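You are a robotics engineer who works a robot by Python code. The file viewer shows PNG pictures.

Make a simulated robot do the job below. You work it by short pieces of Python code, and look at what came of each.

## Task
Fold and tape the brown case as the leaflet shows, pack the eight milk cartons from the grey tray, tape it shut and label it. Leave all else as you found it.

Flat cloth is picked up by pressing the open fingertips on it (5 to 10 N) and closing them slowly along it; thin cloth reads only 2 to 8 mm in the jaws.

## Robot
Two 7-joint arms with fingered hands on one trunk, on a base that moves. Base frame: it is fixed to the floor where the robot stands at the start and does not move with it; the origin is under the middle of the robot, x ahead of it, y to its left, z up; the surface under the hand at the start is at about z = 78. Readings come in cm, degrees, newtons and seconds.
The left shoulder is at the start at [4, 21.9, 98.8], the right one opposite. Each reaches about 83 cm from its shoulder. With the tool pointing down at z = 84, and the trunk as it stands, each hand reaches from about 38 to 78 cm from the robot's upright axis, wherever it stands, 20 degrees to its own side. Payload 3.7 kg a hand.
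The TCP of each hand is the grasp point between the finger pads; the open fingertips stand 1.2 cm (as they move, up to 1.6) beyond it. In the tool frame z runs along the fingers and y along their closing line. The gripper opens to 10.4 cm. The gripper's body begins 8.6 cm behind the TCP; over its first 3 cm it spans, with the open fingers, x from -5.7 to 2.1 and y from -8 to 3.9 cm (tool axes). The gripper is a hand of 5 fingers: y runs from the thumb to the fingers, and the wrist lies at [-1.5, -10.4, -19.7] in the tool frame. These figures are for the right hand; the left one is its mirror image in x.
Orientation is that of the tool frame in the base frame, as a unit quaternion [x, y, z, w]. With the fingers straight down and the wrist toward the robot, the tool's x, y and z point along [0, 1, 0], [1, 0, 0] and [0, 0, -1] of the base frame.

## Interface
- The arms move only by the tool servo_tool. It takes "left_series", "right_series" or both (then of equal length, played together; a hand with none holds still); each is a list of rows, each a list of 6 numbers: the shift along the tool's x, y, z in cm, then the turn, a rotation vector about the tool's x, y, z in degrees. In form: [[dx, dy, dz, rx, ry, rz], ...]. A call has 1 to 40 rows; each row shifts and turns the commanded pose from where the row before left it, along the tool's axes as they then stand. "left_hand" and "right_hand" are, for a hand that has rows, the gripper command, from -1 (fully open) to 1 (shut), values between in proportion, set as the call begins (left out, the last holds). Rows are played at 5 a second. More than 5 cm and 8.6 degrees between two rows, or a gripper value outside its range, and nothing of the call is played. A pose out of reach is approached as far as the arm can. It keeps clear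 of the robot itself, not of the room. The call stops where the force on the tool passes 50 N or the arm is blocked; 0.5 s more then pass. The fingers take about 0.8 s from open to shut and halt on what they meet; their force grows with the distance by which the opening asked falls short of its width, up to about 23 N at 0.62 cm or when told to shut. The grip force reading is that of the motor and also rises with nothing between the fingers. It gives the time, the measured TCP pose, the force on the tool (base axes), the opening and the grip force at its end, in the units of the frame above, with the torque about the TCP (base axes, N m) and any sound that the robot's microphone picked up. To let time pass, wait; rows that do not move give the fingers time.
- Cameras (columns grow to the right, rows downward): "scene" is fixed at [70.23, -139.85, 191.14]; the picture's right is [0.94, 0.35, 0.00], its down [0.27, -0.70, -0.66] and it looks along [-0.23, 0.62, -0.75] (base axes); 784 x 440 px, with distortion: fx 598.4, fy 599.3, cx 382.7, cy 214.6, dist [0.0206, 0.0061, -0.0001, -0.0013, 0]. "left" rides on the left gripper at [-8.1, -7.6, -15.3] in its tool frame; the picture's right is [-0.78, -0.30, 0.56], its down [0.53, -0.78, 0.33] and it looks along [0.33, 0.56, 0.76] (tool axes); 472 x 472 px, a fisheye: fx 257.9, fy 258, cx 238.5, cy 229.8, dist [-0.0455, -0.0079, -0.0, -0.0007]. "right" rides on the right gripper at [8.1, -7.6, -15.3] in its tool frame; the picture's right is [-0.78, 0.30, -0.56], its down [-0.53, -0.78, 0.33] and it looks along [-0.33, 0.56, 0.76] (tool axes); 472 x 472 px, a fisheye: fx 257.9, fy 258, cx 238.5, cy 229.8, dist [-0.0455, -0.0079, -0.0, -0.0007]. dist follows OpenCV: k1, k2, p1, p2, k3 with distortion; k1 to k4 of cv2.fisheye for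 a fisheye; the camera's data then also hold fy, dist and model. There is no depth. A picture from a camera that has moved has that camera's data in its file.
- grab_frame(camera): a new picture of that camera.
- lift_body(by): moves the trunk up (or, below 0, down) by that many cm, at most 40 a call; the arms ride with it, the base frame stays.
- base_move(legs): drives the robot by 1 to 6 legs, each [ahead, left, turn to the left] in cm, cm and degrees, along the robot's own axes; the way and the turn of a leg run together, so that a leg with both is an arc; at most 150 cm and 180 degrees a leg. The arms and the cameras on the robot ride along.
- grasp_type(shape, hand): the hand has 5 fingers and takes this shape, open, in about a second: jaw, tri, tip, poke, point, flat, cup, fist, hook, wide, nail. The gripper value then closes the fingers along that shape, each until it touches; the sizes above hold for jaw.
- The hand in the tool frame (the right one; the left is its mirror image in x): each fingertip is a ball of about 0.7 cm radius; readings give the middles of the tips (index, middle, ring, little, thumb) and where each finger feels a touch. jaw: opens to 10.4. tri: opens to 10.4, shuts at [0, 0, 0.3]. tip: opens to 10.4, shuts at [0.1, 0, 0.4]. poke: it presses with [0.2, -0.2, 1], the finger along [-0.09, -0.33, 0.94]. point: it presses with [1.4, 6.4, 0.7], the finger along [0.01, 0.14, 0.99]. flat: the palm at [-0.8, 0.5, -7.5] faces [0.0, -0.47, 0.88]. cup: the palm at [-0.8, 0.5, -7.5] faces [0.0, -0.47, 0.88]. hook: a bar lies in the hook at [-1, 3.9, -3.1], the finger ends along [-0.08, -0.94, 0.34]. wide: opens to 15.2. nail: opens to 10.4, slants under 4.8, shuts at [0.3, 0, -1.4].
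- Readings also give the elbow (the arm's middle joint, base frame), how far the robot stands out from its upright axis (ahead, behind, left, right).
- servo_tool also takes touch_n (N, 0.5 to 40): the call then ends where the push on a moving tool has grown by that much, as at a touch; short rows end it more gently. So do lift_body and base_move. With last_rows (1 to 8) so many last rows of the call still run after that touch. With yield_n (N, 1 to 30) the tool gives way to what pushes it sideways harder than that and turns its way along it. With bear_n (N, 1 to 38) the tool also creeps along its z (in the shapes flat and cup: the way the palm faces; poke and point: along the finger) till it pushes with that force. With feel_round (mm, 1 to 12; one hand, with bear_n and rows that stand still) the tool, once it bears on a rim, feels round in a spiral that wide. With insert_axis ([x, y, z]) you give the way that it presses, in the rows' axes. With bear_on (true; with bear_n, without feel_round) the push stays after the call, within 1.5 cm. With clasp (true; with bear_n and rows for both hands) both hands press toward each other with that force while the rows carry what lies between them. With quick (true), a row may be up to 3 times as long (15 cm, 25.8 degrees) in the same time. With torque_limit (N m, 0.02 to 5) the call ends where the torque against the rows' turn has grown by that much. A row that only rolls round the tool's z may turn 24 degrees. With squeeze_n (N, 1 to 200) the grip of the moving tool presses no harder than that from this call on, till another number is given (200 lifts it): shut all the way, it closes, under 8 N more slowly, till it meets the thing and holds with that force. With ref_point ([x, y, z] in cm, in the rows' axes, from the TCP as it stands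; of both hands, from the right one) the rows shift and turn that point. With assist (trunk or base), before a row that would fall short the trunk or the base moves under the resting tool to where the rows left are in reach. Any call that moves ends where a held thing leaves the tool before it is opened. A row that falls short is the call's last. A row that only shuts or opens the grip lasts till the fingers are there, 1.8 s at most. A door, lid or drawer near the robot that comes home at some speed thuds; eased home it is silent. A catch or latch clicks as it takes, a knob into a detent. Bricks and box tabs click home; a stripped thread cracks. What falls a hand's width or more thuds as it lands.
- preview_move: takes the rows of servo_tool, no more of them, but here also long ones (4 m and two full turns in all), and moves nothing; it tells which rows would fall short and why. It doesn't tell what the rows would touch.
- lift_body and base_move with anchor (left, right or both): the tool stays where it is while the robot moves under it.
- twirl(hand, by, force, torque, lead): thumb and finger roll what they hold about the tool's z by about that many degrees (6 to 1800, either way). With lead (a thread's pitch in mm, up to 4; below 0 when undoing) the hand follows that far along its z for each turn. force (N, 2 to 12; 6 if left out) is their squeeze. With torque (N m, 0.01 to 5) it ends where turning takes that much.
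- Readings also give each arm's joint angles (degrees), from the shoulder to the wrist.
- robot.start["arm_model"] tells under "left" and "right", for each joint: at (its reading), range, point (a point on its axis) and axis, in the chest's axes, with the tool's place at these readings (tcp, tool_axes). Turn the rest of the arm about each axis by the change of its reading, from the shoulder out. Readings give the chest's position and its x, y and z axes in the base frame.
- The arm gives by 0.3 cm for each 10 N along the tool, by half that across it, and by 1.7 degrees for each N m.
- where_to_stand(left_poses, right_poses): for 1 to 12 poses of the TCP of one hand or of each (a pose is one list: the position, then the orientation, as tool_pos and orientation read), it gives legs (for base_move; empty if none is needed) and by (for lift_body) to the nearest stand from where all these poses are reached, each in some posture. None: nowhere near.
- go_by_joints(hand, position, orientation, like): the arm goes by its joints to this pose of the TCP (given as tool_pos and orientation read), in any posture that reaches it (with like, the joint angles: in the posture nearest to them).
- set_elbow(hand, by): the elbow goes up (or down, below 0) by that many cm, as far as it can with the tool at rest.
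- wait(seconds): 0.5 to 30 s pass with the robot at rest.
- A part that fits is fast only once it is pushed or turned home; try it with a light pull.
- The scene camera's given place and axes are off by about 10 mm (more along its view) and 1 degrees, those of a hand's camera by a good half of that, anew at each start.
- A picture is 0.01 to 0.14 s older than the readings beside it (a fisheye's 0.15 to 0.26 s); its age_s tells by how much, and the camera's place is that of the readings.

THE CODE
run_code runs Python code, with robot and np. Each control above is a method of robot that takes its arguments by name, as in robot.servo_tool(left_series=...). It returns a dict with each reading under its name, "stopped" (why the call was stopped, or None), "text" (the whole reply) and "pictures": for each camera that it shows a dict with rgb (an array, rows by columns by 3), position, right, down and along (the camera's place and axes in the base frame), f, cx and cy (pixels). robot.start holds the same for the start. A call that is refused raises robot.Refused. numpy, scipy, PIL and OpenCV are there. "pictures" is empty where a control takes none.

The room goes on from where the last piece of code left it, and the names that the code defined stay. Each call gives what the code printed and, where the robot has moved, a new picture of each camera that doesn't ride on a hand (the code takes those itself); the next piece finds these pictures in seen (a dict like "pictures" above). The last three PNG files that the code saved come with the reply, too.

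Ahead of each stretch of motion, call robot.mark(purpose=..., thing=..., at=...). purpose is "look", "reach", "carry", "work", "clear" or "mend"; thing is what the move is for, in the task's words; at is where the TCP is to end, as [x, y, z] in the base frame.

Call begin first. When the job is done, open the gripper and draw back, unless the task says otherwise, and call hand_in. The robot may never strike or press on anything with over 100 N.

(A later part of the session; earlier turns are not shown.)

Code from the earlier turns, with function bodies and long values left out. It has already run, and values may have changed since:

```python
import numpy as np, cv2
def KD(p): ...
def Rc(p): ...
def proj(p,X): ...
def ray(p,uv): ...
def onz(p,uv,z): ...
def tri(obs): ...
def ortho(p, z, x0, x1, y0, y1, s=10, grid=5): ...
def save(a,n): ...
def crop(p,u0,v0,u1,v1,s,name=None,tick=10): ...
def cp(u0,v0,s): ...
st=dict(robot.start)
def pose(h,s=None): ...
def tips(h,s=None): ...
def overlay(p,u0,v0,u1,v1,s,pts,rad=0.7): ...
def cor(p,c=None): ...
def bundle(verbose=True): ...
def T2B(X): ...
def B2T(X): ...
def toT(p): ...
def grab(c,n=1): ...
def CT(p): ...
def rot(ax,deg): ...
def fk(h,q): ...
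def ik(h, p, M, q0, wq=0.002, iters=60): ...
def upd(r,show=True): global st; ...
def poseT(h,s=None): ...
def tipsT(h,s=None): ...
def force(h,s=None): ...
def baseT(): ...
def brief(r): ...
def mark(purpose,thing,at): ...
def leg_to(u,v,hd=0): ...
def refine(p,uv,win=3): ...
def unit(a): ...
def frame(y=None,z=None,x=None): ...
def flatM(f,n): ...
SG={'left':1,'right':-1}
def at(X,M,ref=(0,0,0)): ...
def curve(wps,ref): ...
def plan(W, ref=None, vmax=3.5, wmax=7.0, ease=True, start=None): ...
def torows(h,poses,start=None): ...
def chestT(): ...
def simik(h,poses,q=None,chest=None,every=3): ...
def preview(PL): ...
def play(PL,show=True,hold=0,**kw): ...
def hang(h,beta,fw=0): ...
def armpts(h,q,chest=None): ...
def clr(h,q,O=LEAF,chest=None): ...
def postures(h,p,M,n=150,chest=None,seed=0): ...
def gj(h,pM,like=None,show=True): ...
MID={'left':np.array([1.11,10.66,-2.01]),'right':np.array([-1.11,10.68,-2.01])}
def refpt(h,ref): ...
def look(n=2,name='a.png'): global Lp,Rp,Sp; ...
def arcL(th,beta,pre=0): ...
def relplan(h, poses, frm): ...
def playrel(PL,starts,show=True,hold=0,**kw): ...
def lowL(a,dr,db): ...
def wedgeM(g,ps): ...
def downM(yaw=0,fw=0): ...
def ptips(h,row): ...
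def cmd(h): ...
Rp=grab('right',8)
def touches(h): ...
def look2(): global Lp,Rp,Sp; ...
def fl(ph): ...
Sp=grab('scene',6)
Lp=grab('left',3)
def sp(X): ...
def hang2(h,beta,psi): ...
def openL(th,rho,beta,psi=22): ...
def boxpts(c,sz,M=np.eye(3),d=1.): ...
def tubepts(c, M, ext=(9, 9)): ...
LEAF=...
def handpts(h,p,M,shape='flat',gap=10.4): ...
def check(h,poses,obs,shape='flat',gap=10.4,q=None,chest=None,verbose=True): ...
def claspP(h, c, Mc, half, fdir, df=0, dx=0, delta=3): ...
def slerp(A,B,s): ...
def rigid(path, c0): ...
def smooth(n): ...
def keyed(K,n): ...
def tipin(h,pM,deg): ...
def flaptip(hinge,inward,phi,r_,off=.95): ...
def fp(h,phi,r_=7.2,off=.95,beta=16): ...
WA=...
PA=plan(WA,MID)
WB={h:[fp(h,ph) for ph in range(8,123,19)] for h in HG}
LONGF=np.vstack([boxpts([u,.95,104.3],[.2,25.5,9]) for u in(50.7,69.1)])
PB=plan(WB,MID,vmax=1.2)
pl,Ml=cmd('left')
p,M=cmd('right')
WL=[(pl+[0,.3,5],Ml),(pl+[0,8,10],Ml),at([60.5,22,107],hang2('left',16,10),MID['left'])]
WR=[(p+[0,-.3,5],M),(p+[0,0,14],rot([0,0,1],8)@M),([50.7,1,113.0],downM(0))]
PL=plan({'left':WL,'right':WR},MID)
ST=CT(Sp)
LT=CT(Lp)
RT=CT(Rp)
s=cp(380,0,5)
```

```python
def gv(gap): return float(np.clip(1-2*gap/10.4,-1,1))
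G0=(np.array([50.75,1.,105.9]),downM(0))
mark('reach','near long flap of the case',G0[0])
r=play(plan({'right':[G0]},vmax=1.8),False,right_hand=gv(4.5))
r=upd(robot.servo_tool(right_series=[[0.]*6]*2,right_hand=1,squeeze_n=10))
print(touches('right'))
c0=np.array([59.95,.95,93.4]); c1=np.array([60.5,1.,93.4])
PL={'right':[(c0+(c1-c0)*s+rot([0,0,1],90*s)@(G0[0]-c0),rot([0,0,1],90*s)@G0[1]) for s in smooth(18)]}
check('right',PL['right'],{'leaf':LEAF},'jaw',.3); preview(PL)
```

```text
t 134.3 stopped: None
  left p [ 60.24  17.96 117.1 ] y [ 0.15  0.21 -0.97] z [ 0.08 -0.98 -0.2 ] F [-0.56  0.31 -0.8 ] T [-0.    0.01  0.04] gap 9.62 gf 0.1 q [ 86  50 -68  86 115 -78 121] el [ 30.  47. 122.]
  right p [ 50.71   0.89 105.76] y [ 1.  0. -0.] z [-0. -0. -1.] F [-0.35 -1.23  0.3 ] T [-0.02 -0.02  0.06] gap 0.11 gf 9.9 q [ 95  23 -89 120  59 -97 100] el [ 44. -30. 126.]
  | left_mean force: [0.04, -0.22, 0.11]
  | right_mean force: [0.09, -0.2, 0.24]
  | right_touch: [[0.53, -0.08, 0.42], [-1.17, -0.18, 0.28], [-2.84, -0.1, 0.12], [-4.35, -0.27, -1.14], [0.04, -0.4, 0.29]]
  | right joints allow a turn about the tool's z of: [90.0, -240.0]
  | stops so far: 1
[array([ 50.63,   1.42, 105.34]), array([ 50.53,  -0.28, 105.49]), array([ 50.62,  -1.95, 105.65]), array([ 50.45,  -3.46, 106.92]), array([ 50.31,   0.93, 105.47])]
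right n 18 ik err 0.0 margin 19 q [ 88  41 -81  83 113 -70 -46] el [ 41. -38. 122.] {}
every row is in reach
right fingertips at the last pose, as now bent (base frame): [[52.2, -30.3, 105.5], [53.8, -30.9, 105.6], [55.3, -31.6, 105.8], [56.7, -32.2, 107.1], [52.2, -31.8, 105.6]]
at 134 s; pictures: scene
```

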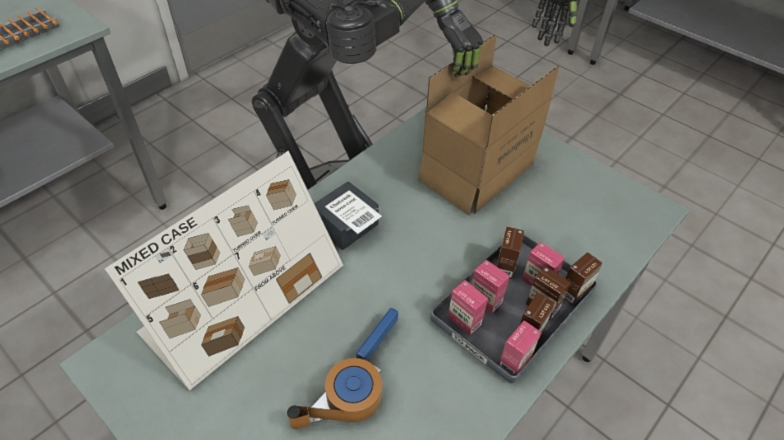

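```python
PL={'right':[(c0+(c1-c0)*s+rot([0,0,1],94*s)@(G0[0]-c0)+[0,0,.15*min(1,5*s,5*(1-s))],rot([0,0,1],94*s)@G0[1]) for s in smooth(20)]}
mark('carry','brown case',PL['right'][-1][0])
r=play(PL,hold=1)
look(3); crop(Sp,380,0,600,230,5,'b.png');
```

```text
t 138.8 stopped: None
  left p [ 60.12  17.74 117.02] y [ 0.15  0.21 -0.96] z [ 0.08 -0.98 -0.2 ] F [0.09 0.04 0.  ] T [ 0.01 -0.01 -0.02] gap 9.62 gf 0.1 q [ 84  50 -66  86 114 -78 121] el [ 30.  47. 122.]
  right p [ 60.85  -8.15 105.84] y [-0.06  1.   -0.  ] z [-0. -0. -1.] F [-0.39  0.16 -1.2 ] T [ 0.04 -0.04 -0.01] gap 0.19 gf 10.3 q [ 86  38 -78  80 113 -74 -51] el [ 41. -38. 122.]
  | right_touch: [[0.69, 0.1, 0.42], [-0.96, -0.2, 0.32], [-2.7, -0.37, -0.01], -, [0.03, -0.4, 0.18]]
  | right joints allow a turn about the tool's z of: [230.0, -110.0]
  | stops so far: 1
at 139 s; pictures: scene, a.png, b.png
```

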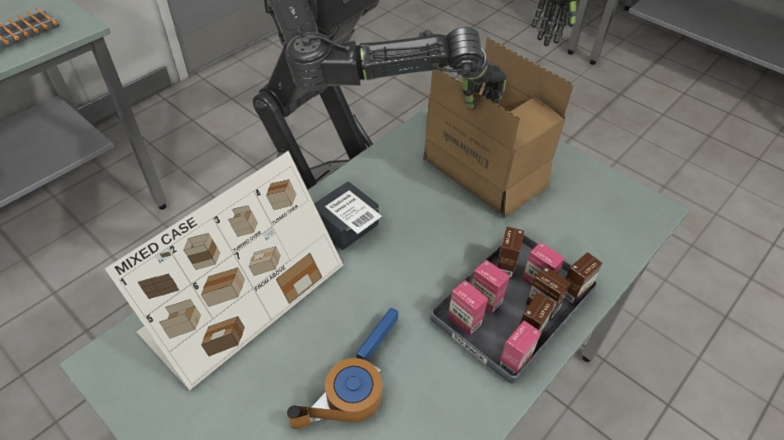

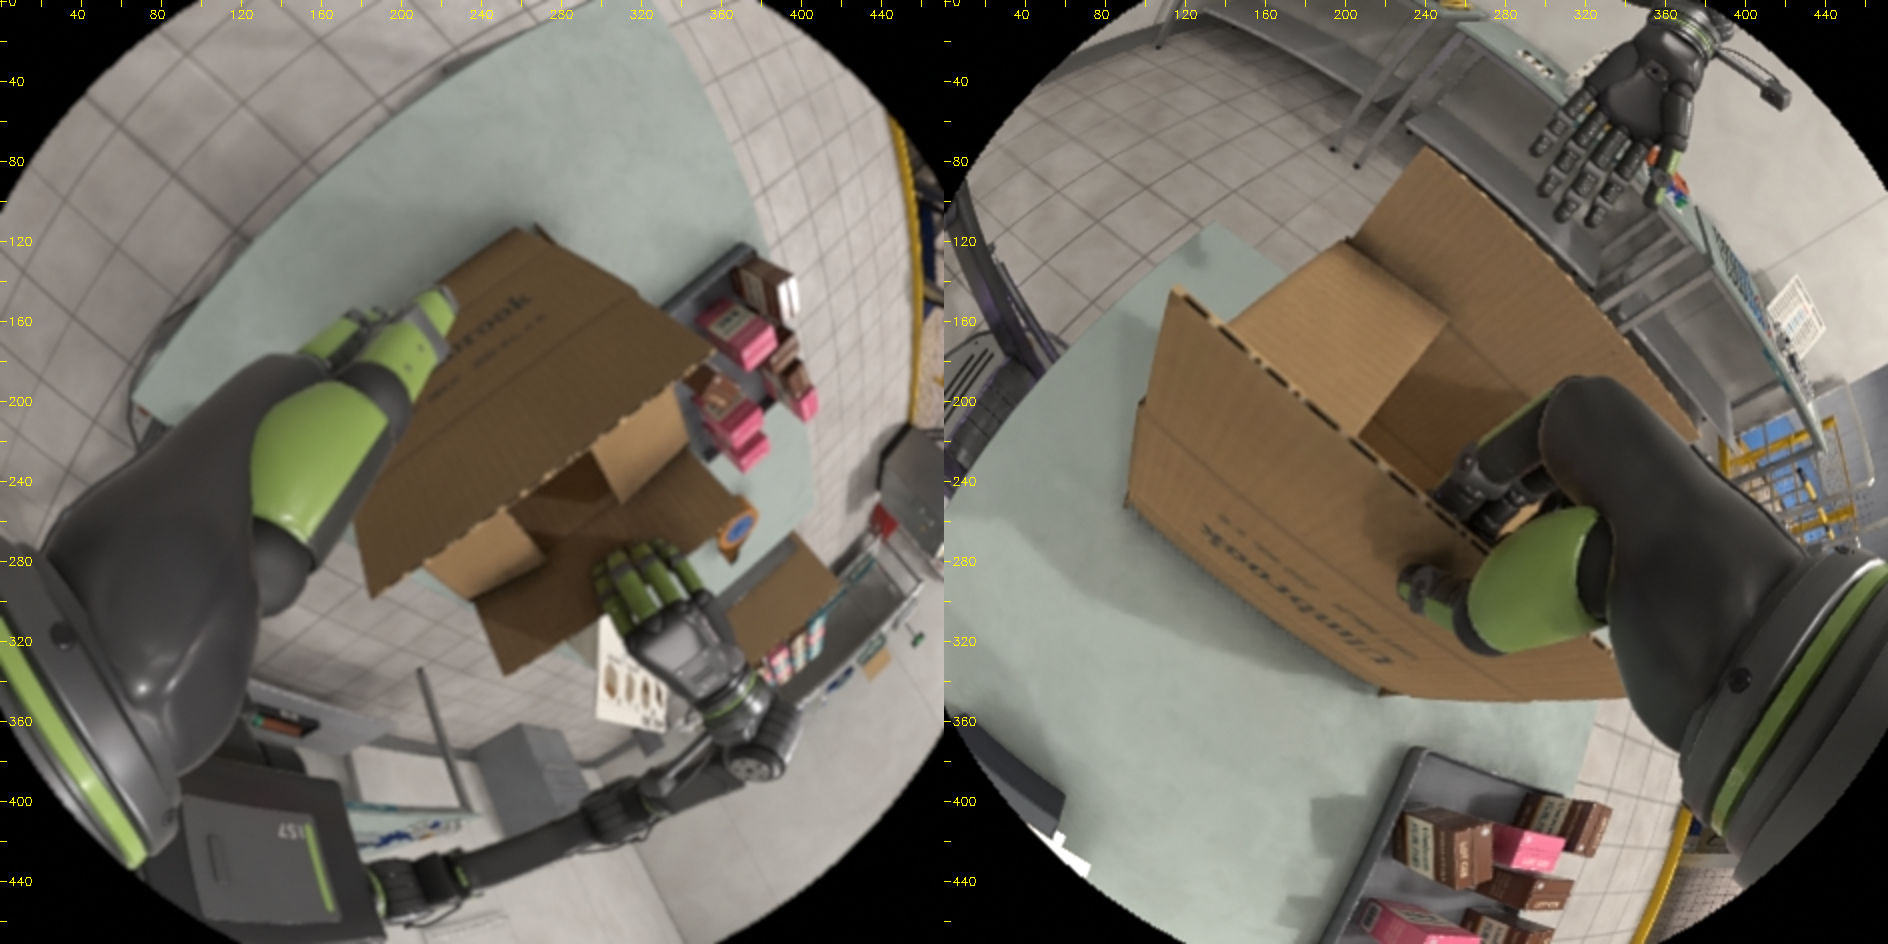

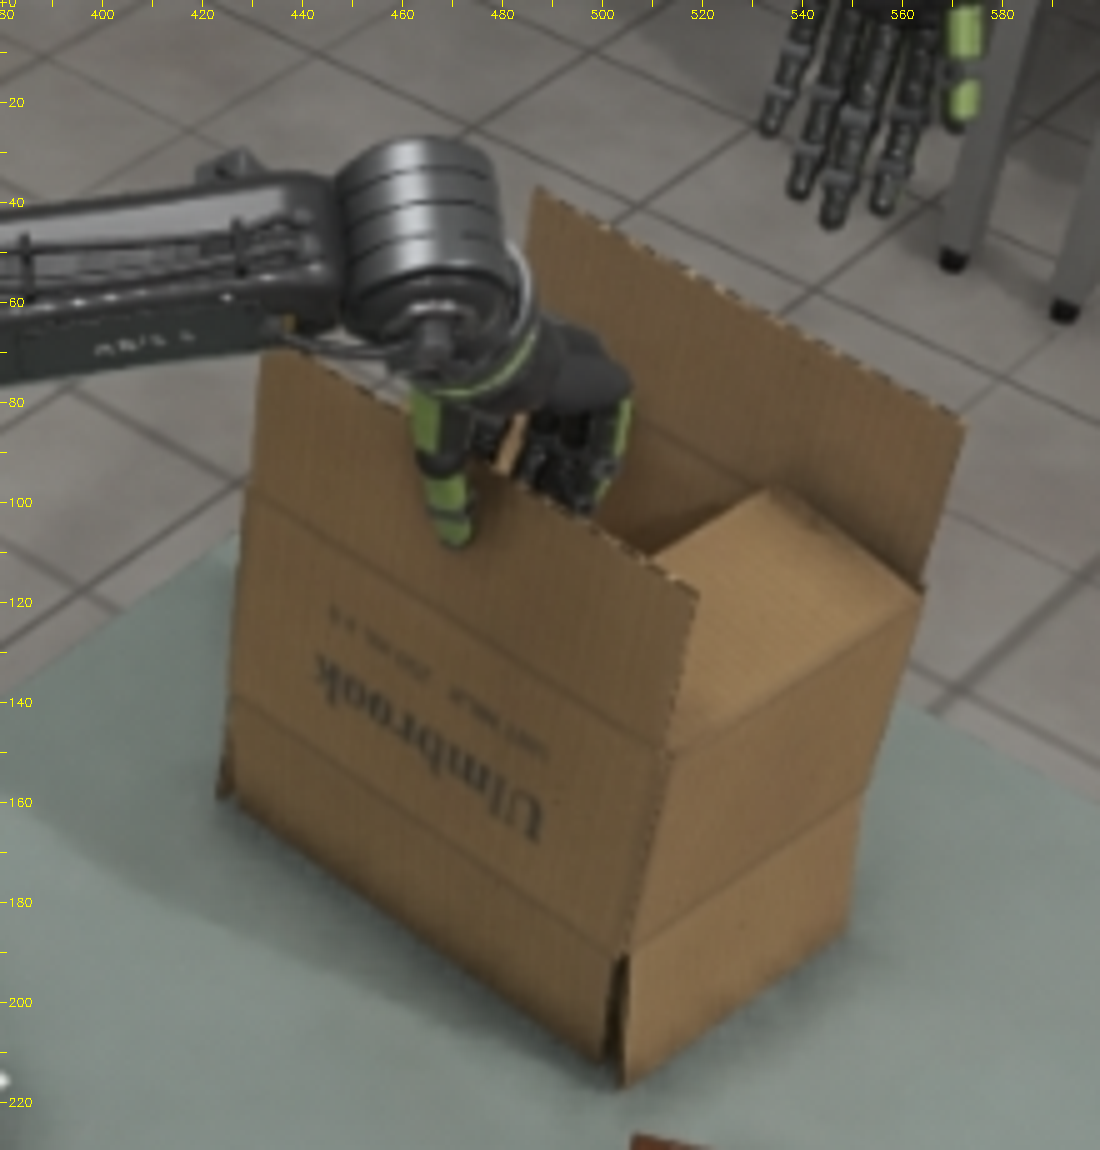

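```python
ST=CT(Sp); LT=CT(Lp); RT=CT(Rp); s=cp(380,0,5)
print('left flap',tri([(ST,s(538,186)),(LT,(186,299)),(RT,(240,73))]),tri([(ST,s(968,426)),(LT,(357,175))]))
print('right flap',tri([(LT,(253,337)),(RT,(116,143))]),tri([(ST,s(698,594)),(LT,(372,247))]))
print('hinges',onz(ST,[s(245,488),s(672,755),s(925,588)],99.9))
print('feet',onz(ST,[s(232,797),s(602,1064),s(624,1090),s(848,930)],78))
```

```text
left flap (array([ 50.09,  10.74, 109.16]), [0.03, 0.04, 0.04]) (array([ 75.23,   8.83, 108.95]), [0.08, 0.08])
right flap (array([ 48.2 ,  -7.34, 109.08]), [0.16, 0.16]) (array([ 73.46,  -8.55, 108.42]), [0.49, 0.49])
hinges [[47.72 -7.5  99.9 ]
 [73.67 -8.89 99.9 ]
 [75.6   8.89 99.9 ]]
feet [[47.3  -5.72 78.  ]
 [73.27 -7.67 78.  ]
 [75.08 -8.33 78.  ]
 [77.06  8.89 78.  ]]
at 139 s; pictures: none, as the robot has not moved
```

```python
YC=-3.5; RY=rot([0,0,1],YC); CC=np.array([61.7,.8,93.4]); ev=RY@np.array([0,1.,0]); eu=RY@np.array([1.,0,0])
HL={'left':CC+8.8*ev+[0,0,6.6]+.8*eu,'right':CC-8.8*ev+[0,0,6.6]}
FT=np.array([-1.1,.7,.4])
MRs=RY@rot([1,0,0],30)@frame(y=[0,1,0],z=[0,0,-1]); print(MRs)
def lp(h,phi,r_=7.2,off=.95):
    X=flaptip(HL[h],-SG[h]*ev,phi,r_,off)
    return at(X,RY@hang2('left',16,10),MID['left']) if h=='left' else at(X,MRs,FT)
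p,M=cmd('right'); pl,Ml=cmd('left')
mark('clear','near long flap of the case',p+[0,0,5])
r=upd(robot.servo_tool(right_series=[[0.]*6]*2,right_hand=gv(3.0),squeeze_n=200),False)
r=play(plan({'right':[(p+[0,0,5.3],M)]},vmax=2.),False)
WR=[at([61.3,-10.5,111.5],slerp(M,MRs,.4),FT),lp('right',0,8.5,4.5),lp('right',0,7.2,2.2)]
WL=[at([61.5,19,107],hang2('left',16,10),MID['left']),lp('left',0,7.2,4.5),lp('left',0,7.2,2.2)]
PL=plan({'left':WL,'right':WR},{'left':MID['left'],'right':FT},vmax=2.2)
mark('reach','long bottom flaps of the case',WR[-1][0])
r=play(PL,right_hand=gv(.3))
look(3); crop(Sp,380,0,600,230,5,'b.png'); print(tipsT('right'))
```

```text
[[-1.    0.05  0.03]
 [ 0.06  0.86  0.5 ]
 [ 0.    0.5  -0.87]]
t 144.6 stopped: None
  left p [ 62.53   7.55 117.33] y [ 0.16  0.2  -0.97] z [ 0.02 -0.98 -0.2 ] F [-0.28 -0.12 -0.2 ] T [-0.01 -0.02  0.03] gap 9.62 gf 0.1 q [ 86  35 -68  81 110 -76 126] el [ 36.  41. 122.]
  right p [ 59.87 -10.92 107.37] y [0.05 0.86 0.5 ] z [ 0.03  0.5  -0.87] F [ 0.39 -0.92  0.9 ] T [0.01 0.02 0.  ] gap 0.34 gf 0.1 q [ 66  52 -61  86 132 -61 -66] el [ 35. -44. 116.]
  | right_touch: [-, [-1.2, 2.96, -0.17], -, -, -]
  | left joints allow a turn about the tool's z of: [90.0, -70.0]
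  | right joints allow a turn about the tool's z of: [40.0, -120.0]
  | stops so far: 1
[[ 59.33  -9.98 107.46]
 [ 61.06  -9.99 107.47]
 [ 62.63 -10.34 107.88]
 [ 64.1  -10.72 108.97]
 [ 59.8  -11.54 106.65]]
at 145 s; pictures: scene, a.png, b.png
```

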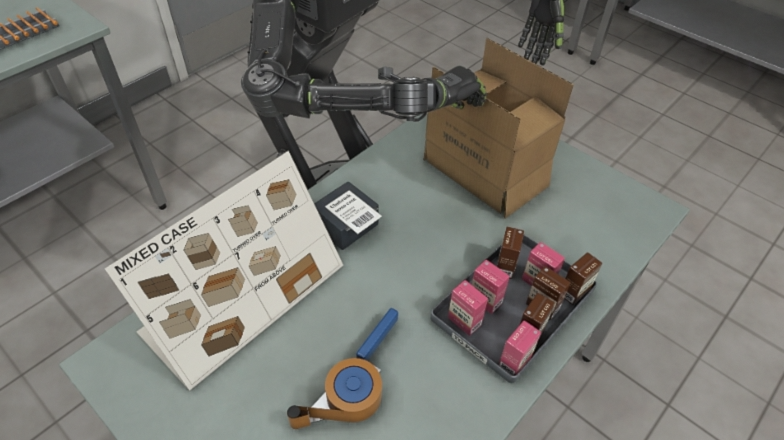

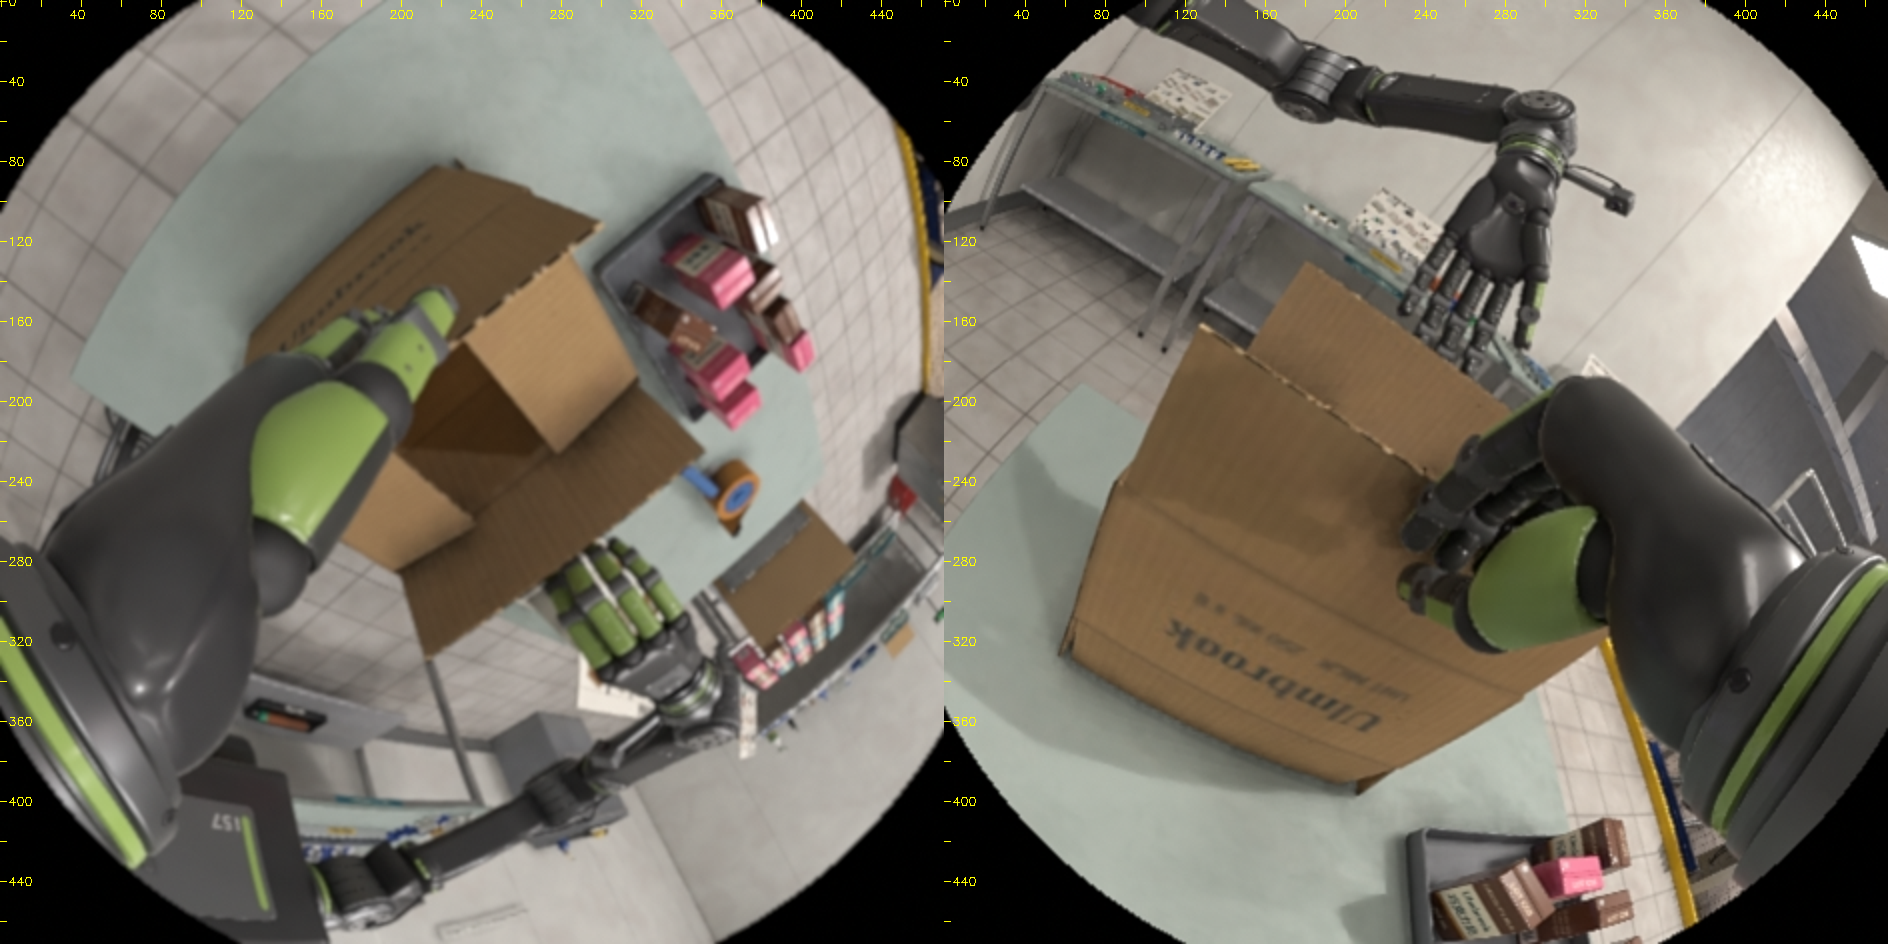

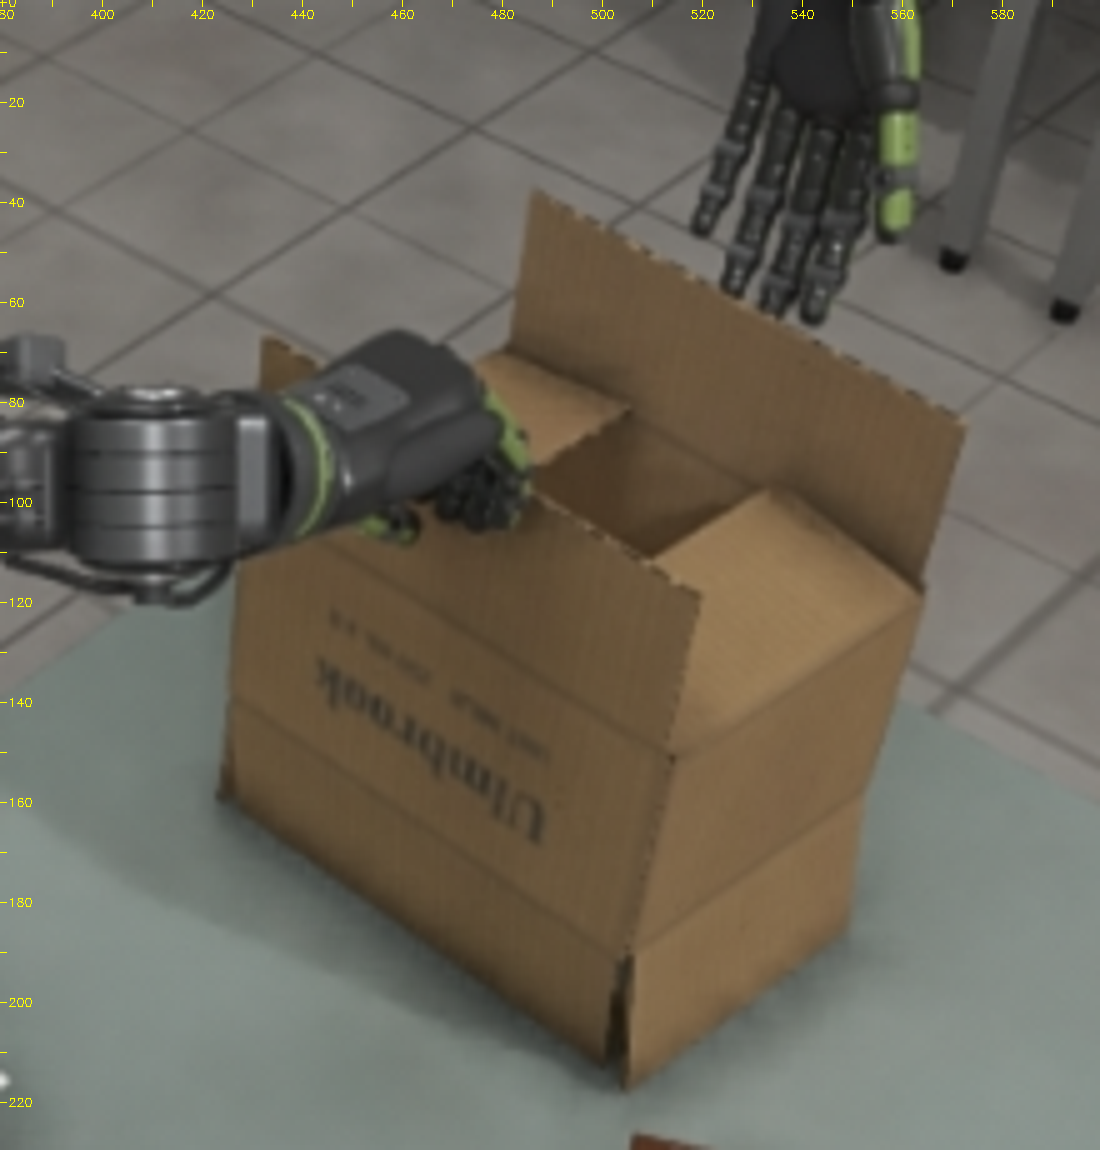

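```python
PH=[0,12,25,40,55,70,82,92]
OFFR=[2.0,1.9,1.6,1.3,1.2,1.5,1.7,1.8]; OFFL=[.95,.95,.95,.95,.95,1.0,1.05,1.1]
WB={'left':[lp('left',a,7.2,o) for a,o in zip(PH,OFFL)],'right':[lp('right',a,7.3,o) for a,o in zip(PH,OFFR)]}
PB=plan(WB,{'left':MID['left'],'right':FT},vmax=.6)
mark('work','long bottom flaps of the case',WB['right'][-1][0])
r=play(PB,touch_n=8)
print(len(PB['left']),touches('left'),touches('right'))
look(3); crop(Sp,380,0,600,230,5,'b.png');
```

```text
t 147.4 stopped: stopped in row 10 (right hand): the force on the tool changed by as much as was asked; the commanded pose now lies on the row's line, as far along as the tool got
  left p [ 62.47   4.3  117.15] y [ 0.16  0.24 -0.96] z [ 0.03 -0.97 -0.24] F [ 0.58  4.58 -0.4 ] T [ 0.46 -0.04 -0.01] gap 9.62 gf 0.1 q [ 87  31 -69  81 107 -75 131] el [ 37.  39. 122.]
  right p [ 60.13  -7.85 107.93] y [0.06 0.86 0.5 ] z [ 0.04  0.5  -0.86] F [-0.45 -5.93 -0.4 ] T [ 0.05  0.01 -0.08] gap 0.37 gf 0.0 q [ 66  49 -61  87 129 -58 -62] el [ 36. -43. 116.]
  | left_touch: [-, [1.15, 10.74, -1.46], [3.27, 9.64, -1.78], -, -]
  | right_touch: [-, [-1.25, 2.24, 0.32], -, -, -]
  | left joints allow a turn about the tool's z of: [90.0, -70.0]
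  | right joints allow a turn about the tool's z of: [40.0, -130.0]
  | stops so far: 1
  | stopped in row 10 (right hand): the force on the tool changed by as much as was asked; the commanded pose now lies on the row's line, as far along as the tool got
25 [None, array([ 63.01,   8.28, 107.02]), array([ 60.74,   8.35, 107.8 ]), None, None] [None, array([ 61.52,  -5.85, 108.79]), None, None, None]
at 147 s; pictures: scene, a.png, b.png
```

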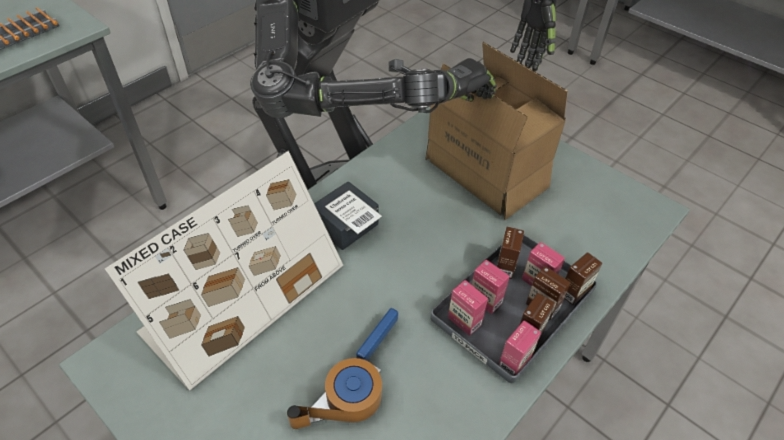

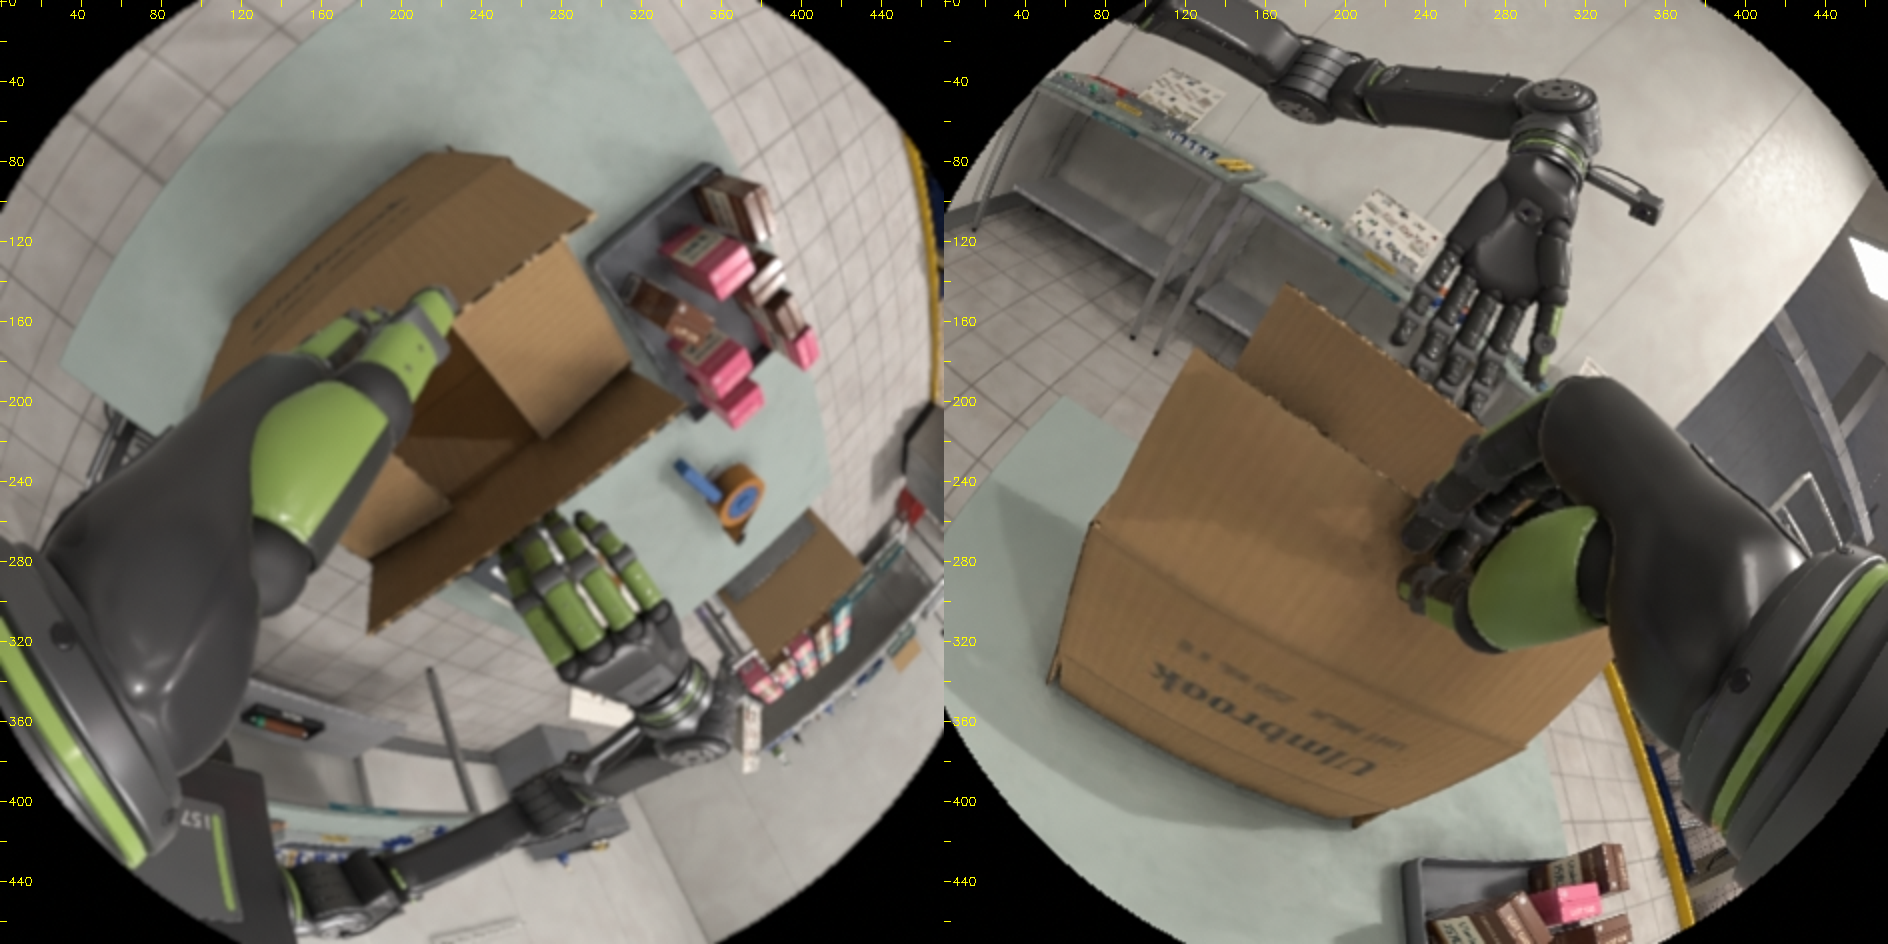

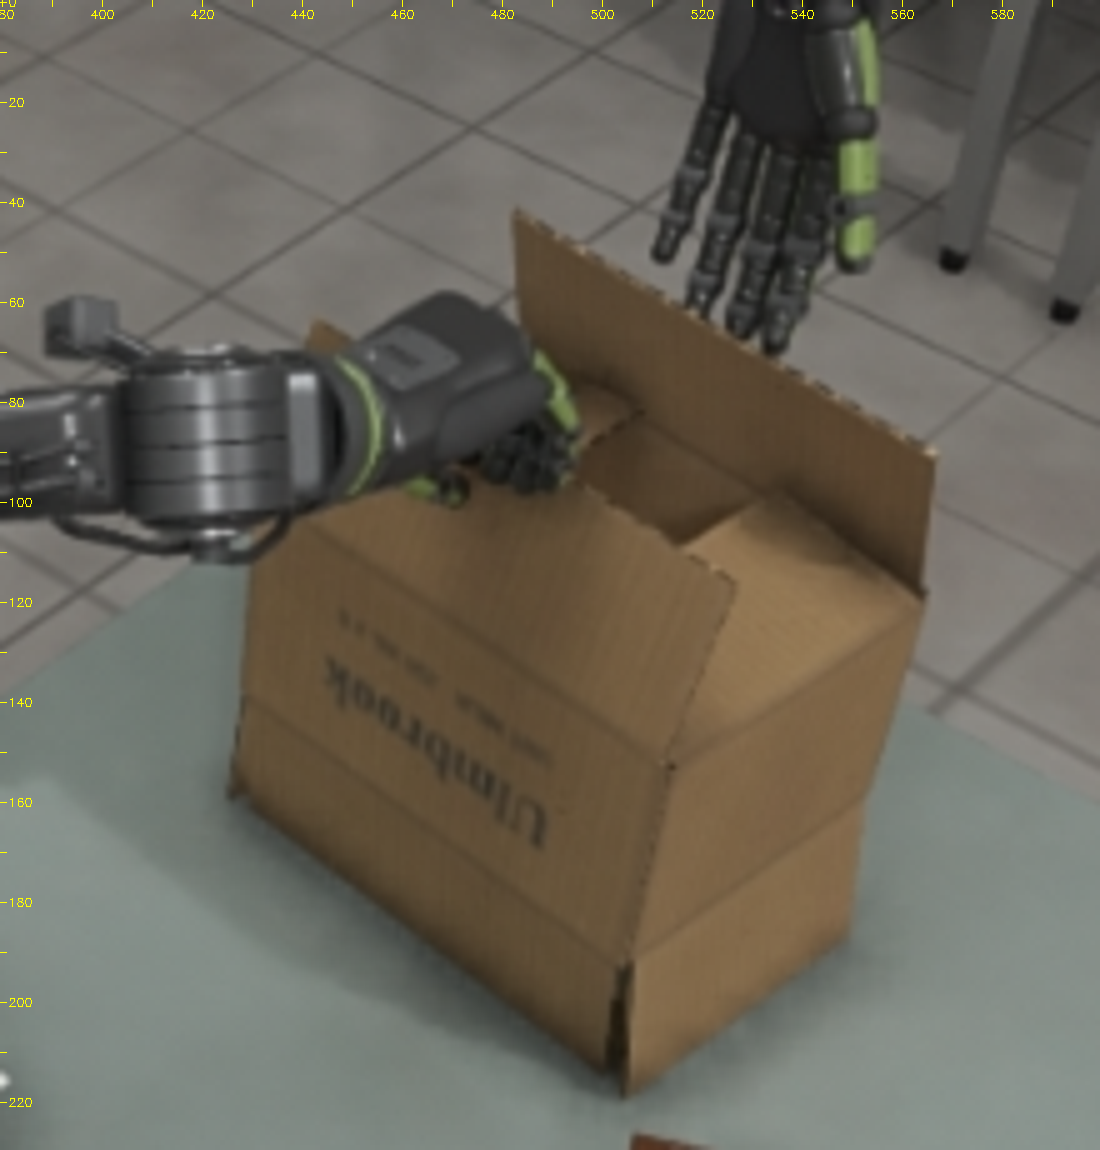

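```python
WB={'left':[lp('left',a,7.2,o) for a,o in zip(PH[2:4],OFFL[2:4])],'right':[lp('right',a,7.3,o) for a,o in zip(PH[2:4],OFFR[2:4])]}
print(cmd('left')[0],WB['left'][0][0],cmd('right')[0],WB['right'][0][0])
PB=plan(WB,{'left':MID['left'],'right':FT},vmax=.35)
r=play(PB,touch_n=9)
print(len(PB['left']),touches('left'),touches('right'))
look(3); crop(Sp,380,0,600,230,5,'b.png');
```

```text
[ 62.32   3.94 117.22] [ 62.27   3.2  116.99] [ 60.14  -7.77 107.81] [ 60.12  -7.09 107.29]
t 148.9 stopped: stopped in row 5 (right hand): the force on the tool changed by as much as was asked; the commanded pose now lies on the row's line, as far along as the tool got
  left p [ 62.49   3.96 116.94] y [ 0.17  0.26 -0.95] z [ 0.03 -0.96 -0.26] F [0.09 6.   0.4 ] T [ 0.55 -0.08  0.01] gap 9.62 gf 0.1 q [ 87  30 -70  81 105 -76 131] el [ 37.  39. 123.]
  right p [ 60.42  -7.77 107.9 ] y [0.06 0.86 0.51] z [ 0.04  0.51 -0.86] F [-1.22 -6.15  1.  ] T [ 0.06 -0.03 -0.05] gap 0.44 gf 0.1 q [ 66  49 -61  87 129 -57 -62] el [ 36. -43. 115.]
  | left_touch: [-, [1.25, 10.6, -1.41], [3.45, 9.72, -1.66], -, -]
  | right_touch: [-, [-1.12, 2.26, 0.52], -, -, -]
  | left joints allow a turn about the tool's z of: [90.0, -70.0]
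  | right joints allow a turn about the tool's z of: [40.0, -130.0]
  | stops so far: 1
  | stopped in row 5 (right hand): the force on the tool changed by as much as was asked; the commanded pose now lies on the row's line, as far along as the tool got
11 [None, array([ 63.06,   8.15, 107.04]), array([ 60.73,   8.2 , 107.56]), None, None] [None, array([ 61.69,  -5.65, 108.61]), None, None, None]
at 149 s; pictures: scene, a.png, b.png
```

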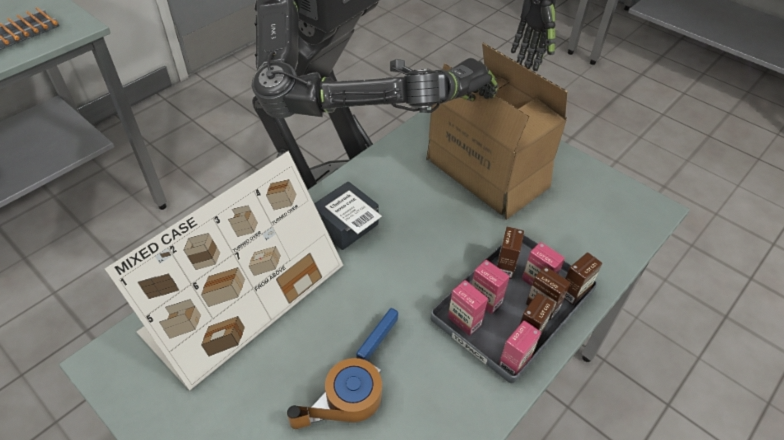

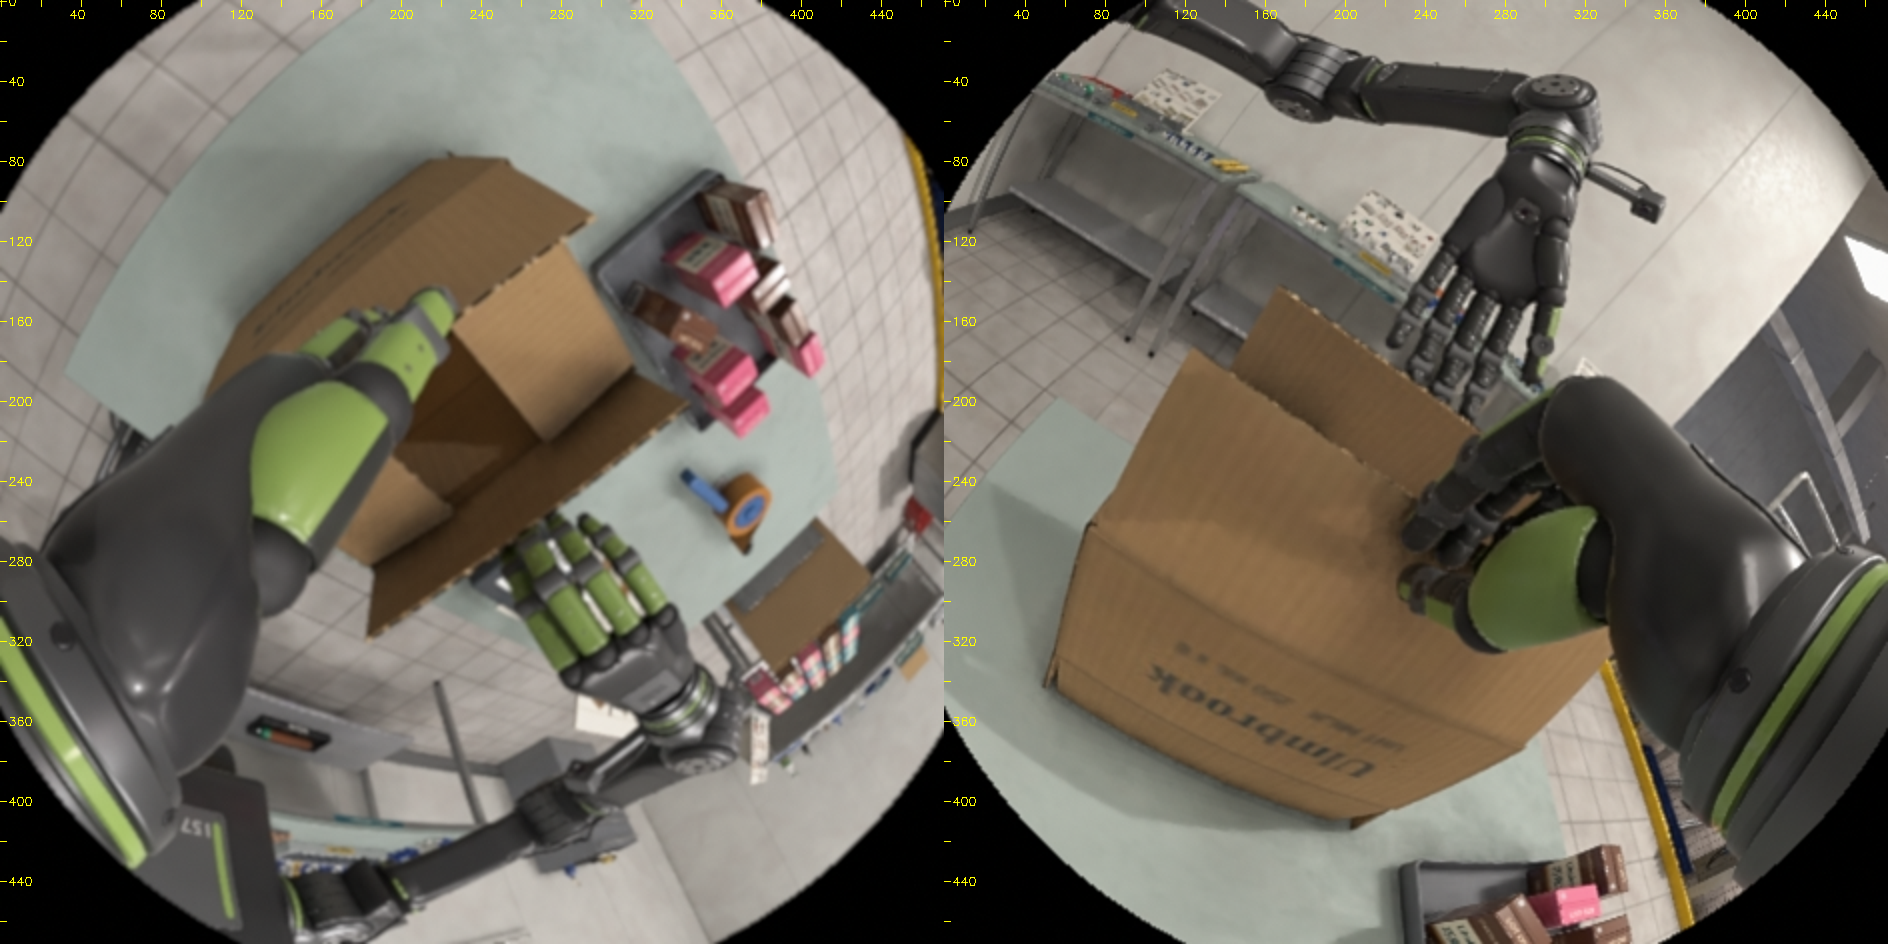

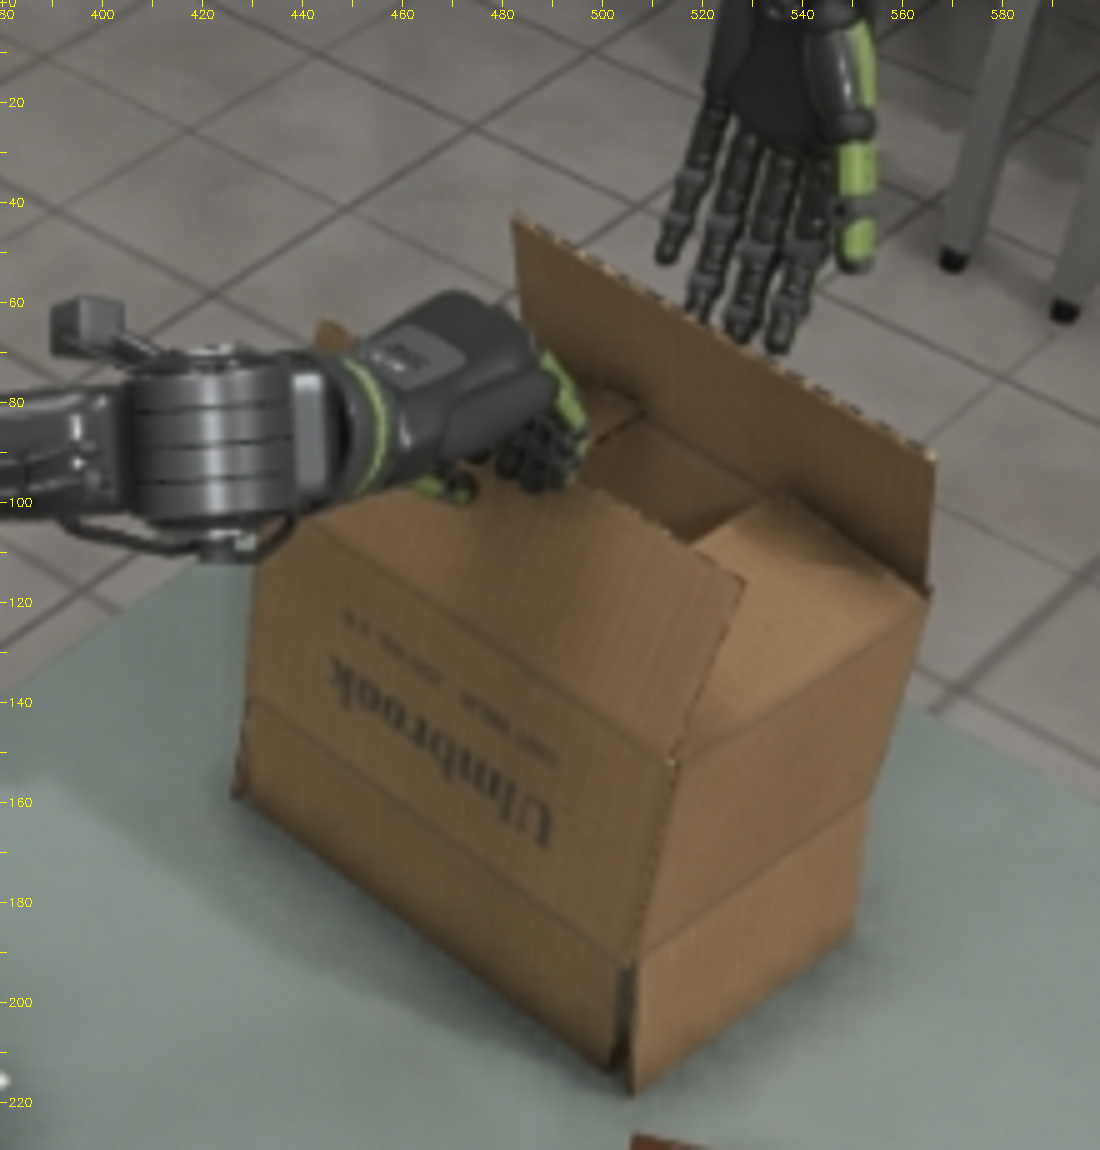

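```python
p,M=cmd('right'); pl,Ml=cmd('left')
Mt=RY@rot([1,0,0],4)@downM(0); print(Mt)
cen=np.array([61.8,1.0,0])
WR=[lp('right',0,7.6,2.8),at([61.3,-10,112],slerp(M,Mt,.25),FT),(cen+[0,-3,112.5],slerp(M,Mt,.75)),(cen+[0,-1.1,106],Mt)]
WL=[lp('left',0,7.2,1.8),lp('left',0,7.2,3.2),lp('left',0,7.2,4),lp('left',0,7.2,4.3)]
PL=plan({'left':WL,'right':WR},vmax=2.5)
LONGF=np.vstack([boxpts(CC+s*9*ev+[0,0,11],[25.5,.2,9],RY) for s in(-1,1)])
check('right',PL['right'][5:],{'leaf':LEAF,'long':LONGF},'jaw',.3); preview(PL)
mark('mend','short bottom flaps of the case',WR[-1][0])
r=play(PL)
r=upd(robot.grasp_type(shape='wide',hand='right'),False)
r=upd(robot.wait(seconds=.5),False)
print(st['right_fingertips'])
look(3); crop(Sp,380,0,600,230,5,'b.png');
```

```text
[[ 0.06  1.    0.  ]
 [ 1.   -0.06  0.07]
 [ 0.07  0.   -1.  ]]
right n 12 ik err 0.0 margin 31 q [ 94  25 -90 101  57 -84  87] el [ 44. -31. 125.] {'hand-long': (2.2, 2)}
every row is in reach
left fingertips at the last pose, as now bent (base frame): [[65.7, -12.3, 108.7], [63.7, -11.8, 107.2], [61.6, -10.7, 107.8], [59.6, -8.9, 109.7], [68.1, -11.8, 113.5]]
right fingertips at the last pose, as now bent (base frame): [[58.1, -23.8, 105.6], [57.5, -25.4, 105.5], [56.5, -26.9, 105.8], [56.2, -28.3, 106.9], [56.2, -23.5, 105.7]]
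t 153.5 stopped: None
  left p [ 62.61   9.68 117.25] y [ 0.16  0.2  -0.97] z [ 0.03 -0.98 -0.2 ] F [ 0.3 -0.2 -0.6] T [ 0.02  0.02 -0.03] gap 9.62 gf 0.0 q [ 84  37 -66  81 109 -78 125] el [ 35.  42. 122.]
  right p [ 61.89  -0.07 106.09] y [ 1.   -0.06  0.  ] z [ 0.01  0.07 -1.  ] F [-0.09  0.72  0.3 ] T [0.01 0.   0.  ] gap 0.41 gf 0.0 q [ 93  25 -88 100  56 -85  86] el [ 44. -31. 125.]
  | left joints allow a turn about the tool's z of: [210.0, -60.0]
  | right joints allow a turn about the tool's z of: [110.0, -160.0]
  | stops so far: 1
[[0.53, 8.26, -1.46], [-1.17, 8.44, -1.4], [-2.68, 8.25, -1.75], [-4.69, 7.79, -3.86], [0.03, -8.28, -1.48]]
at 155 s; pictures: scene, a.png, b.png
```

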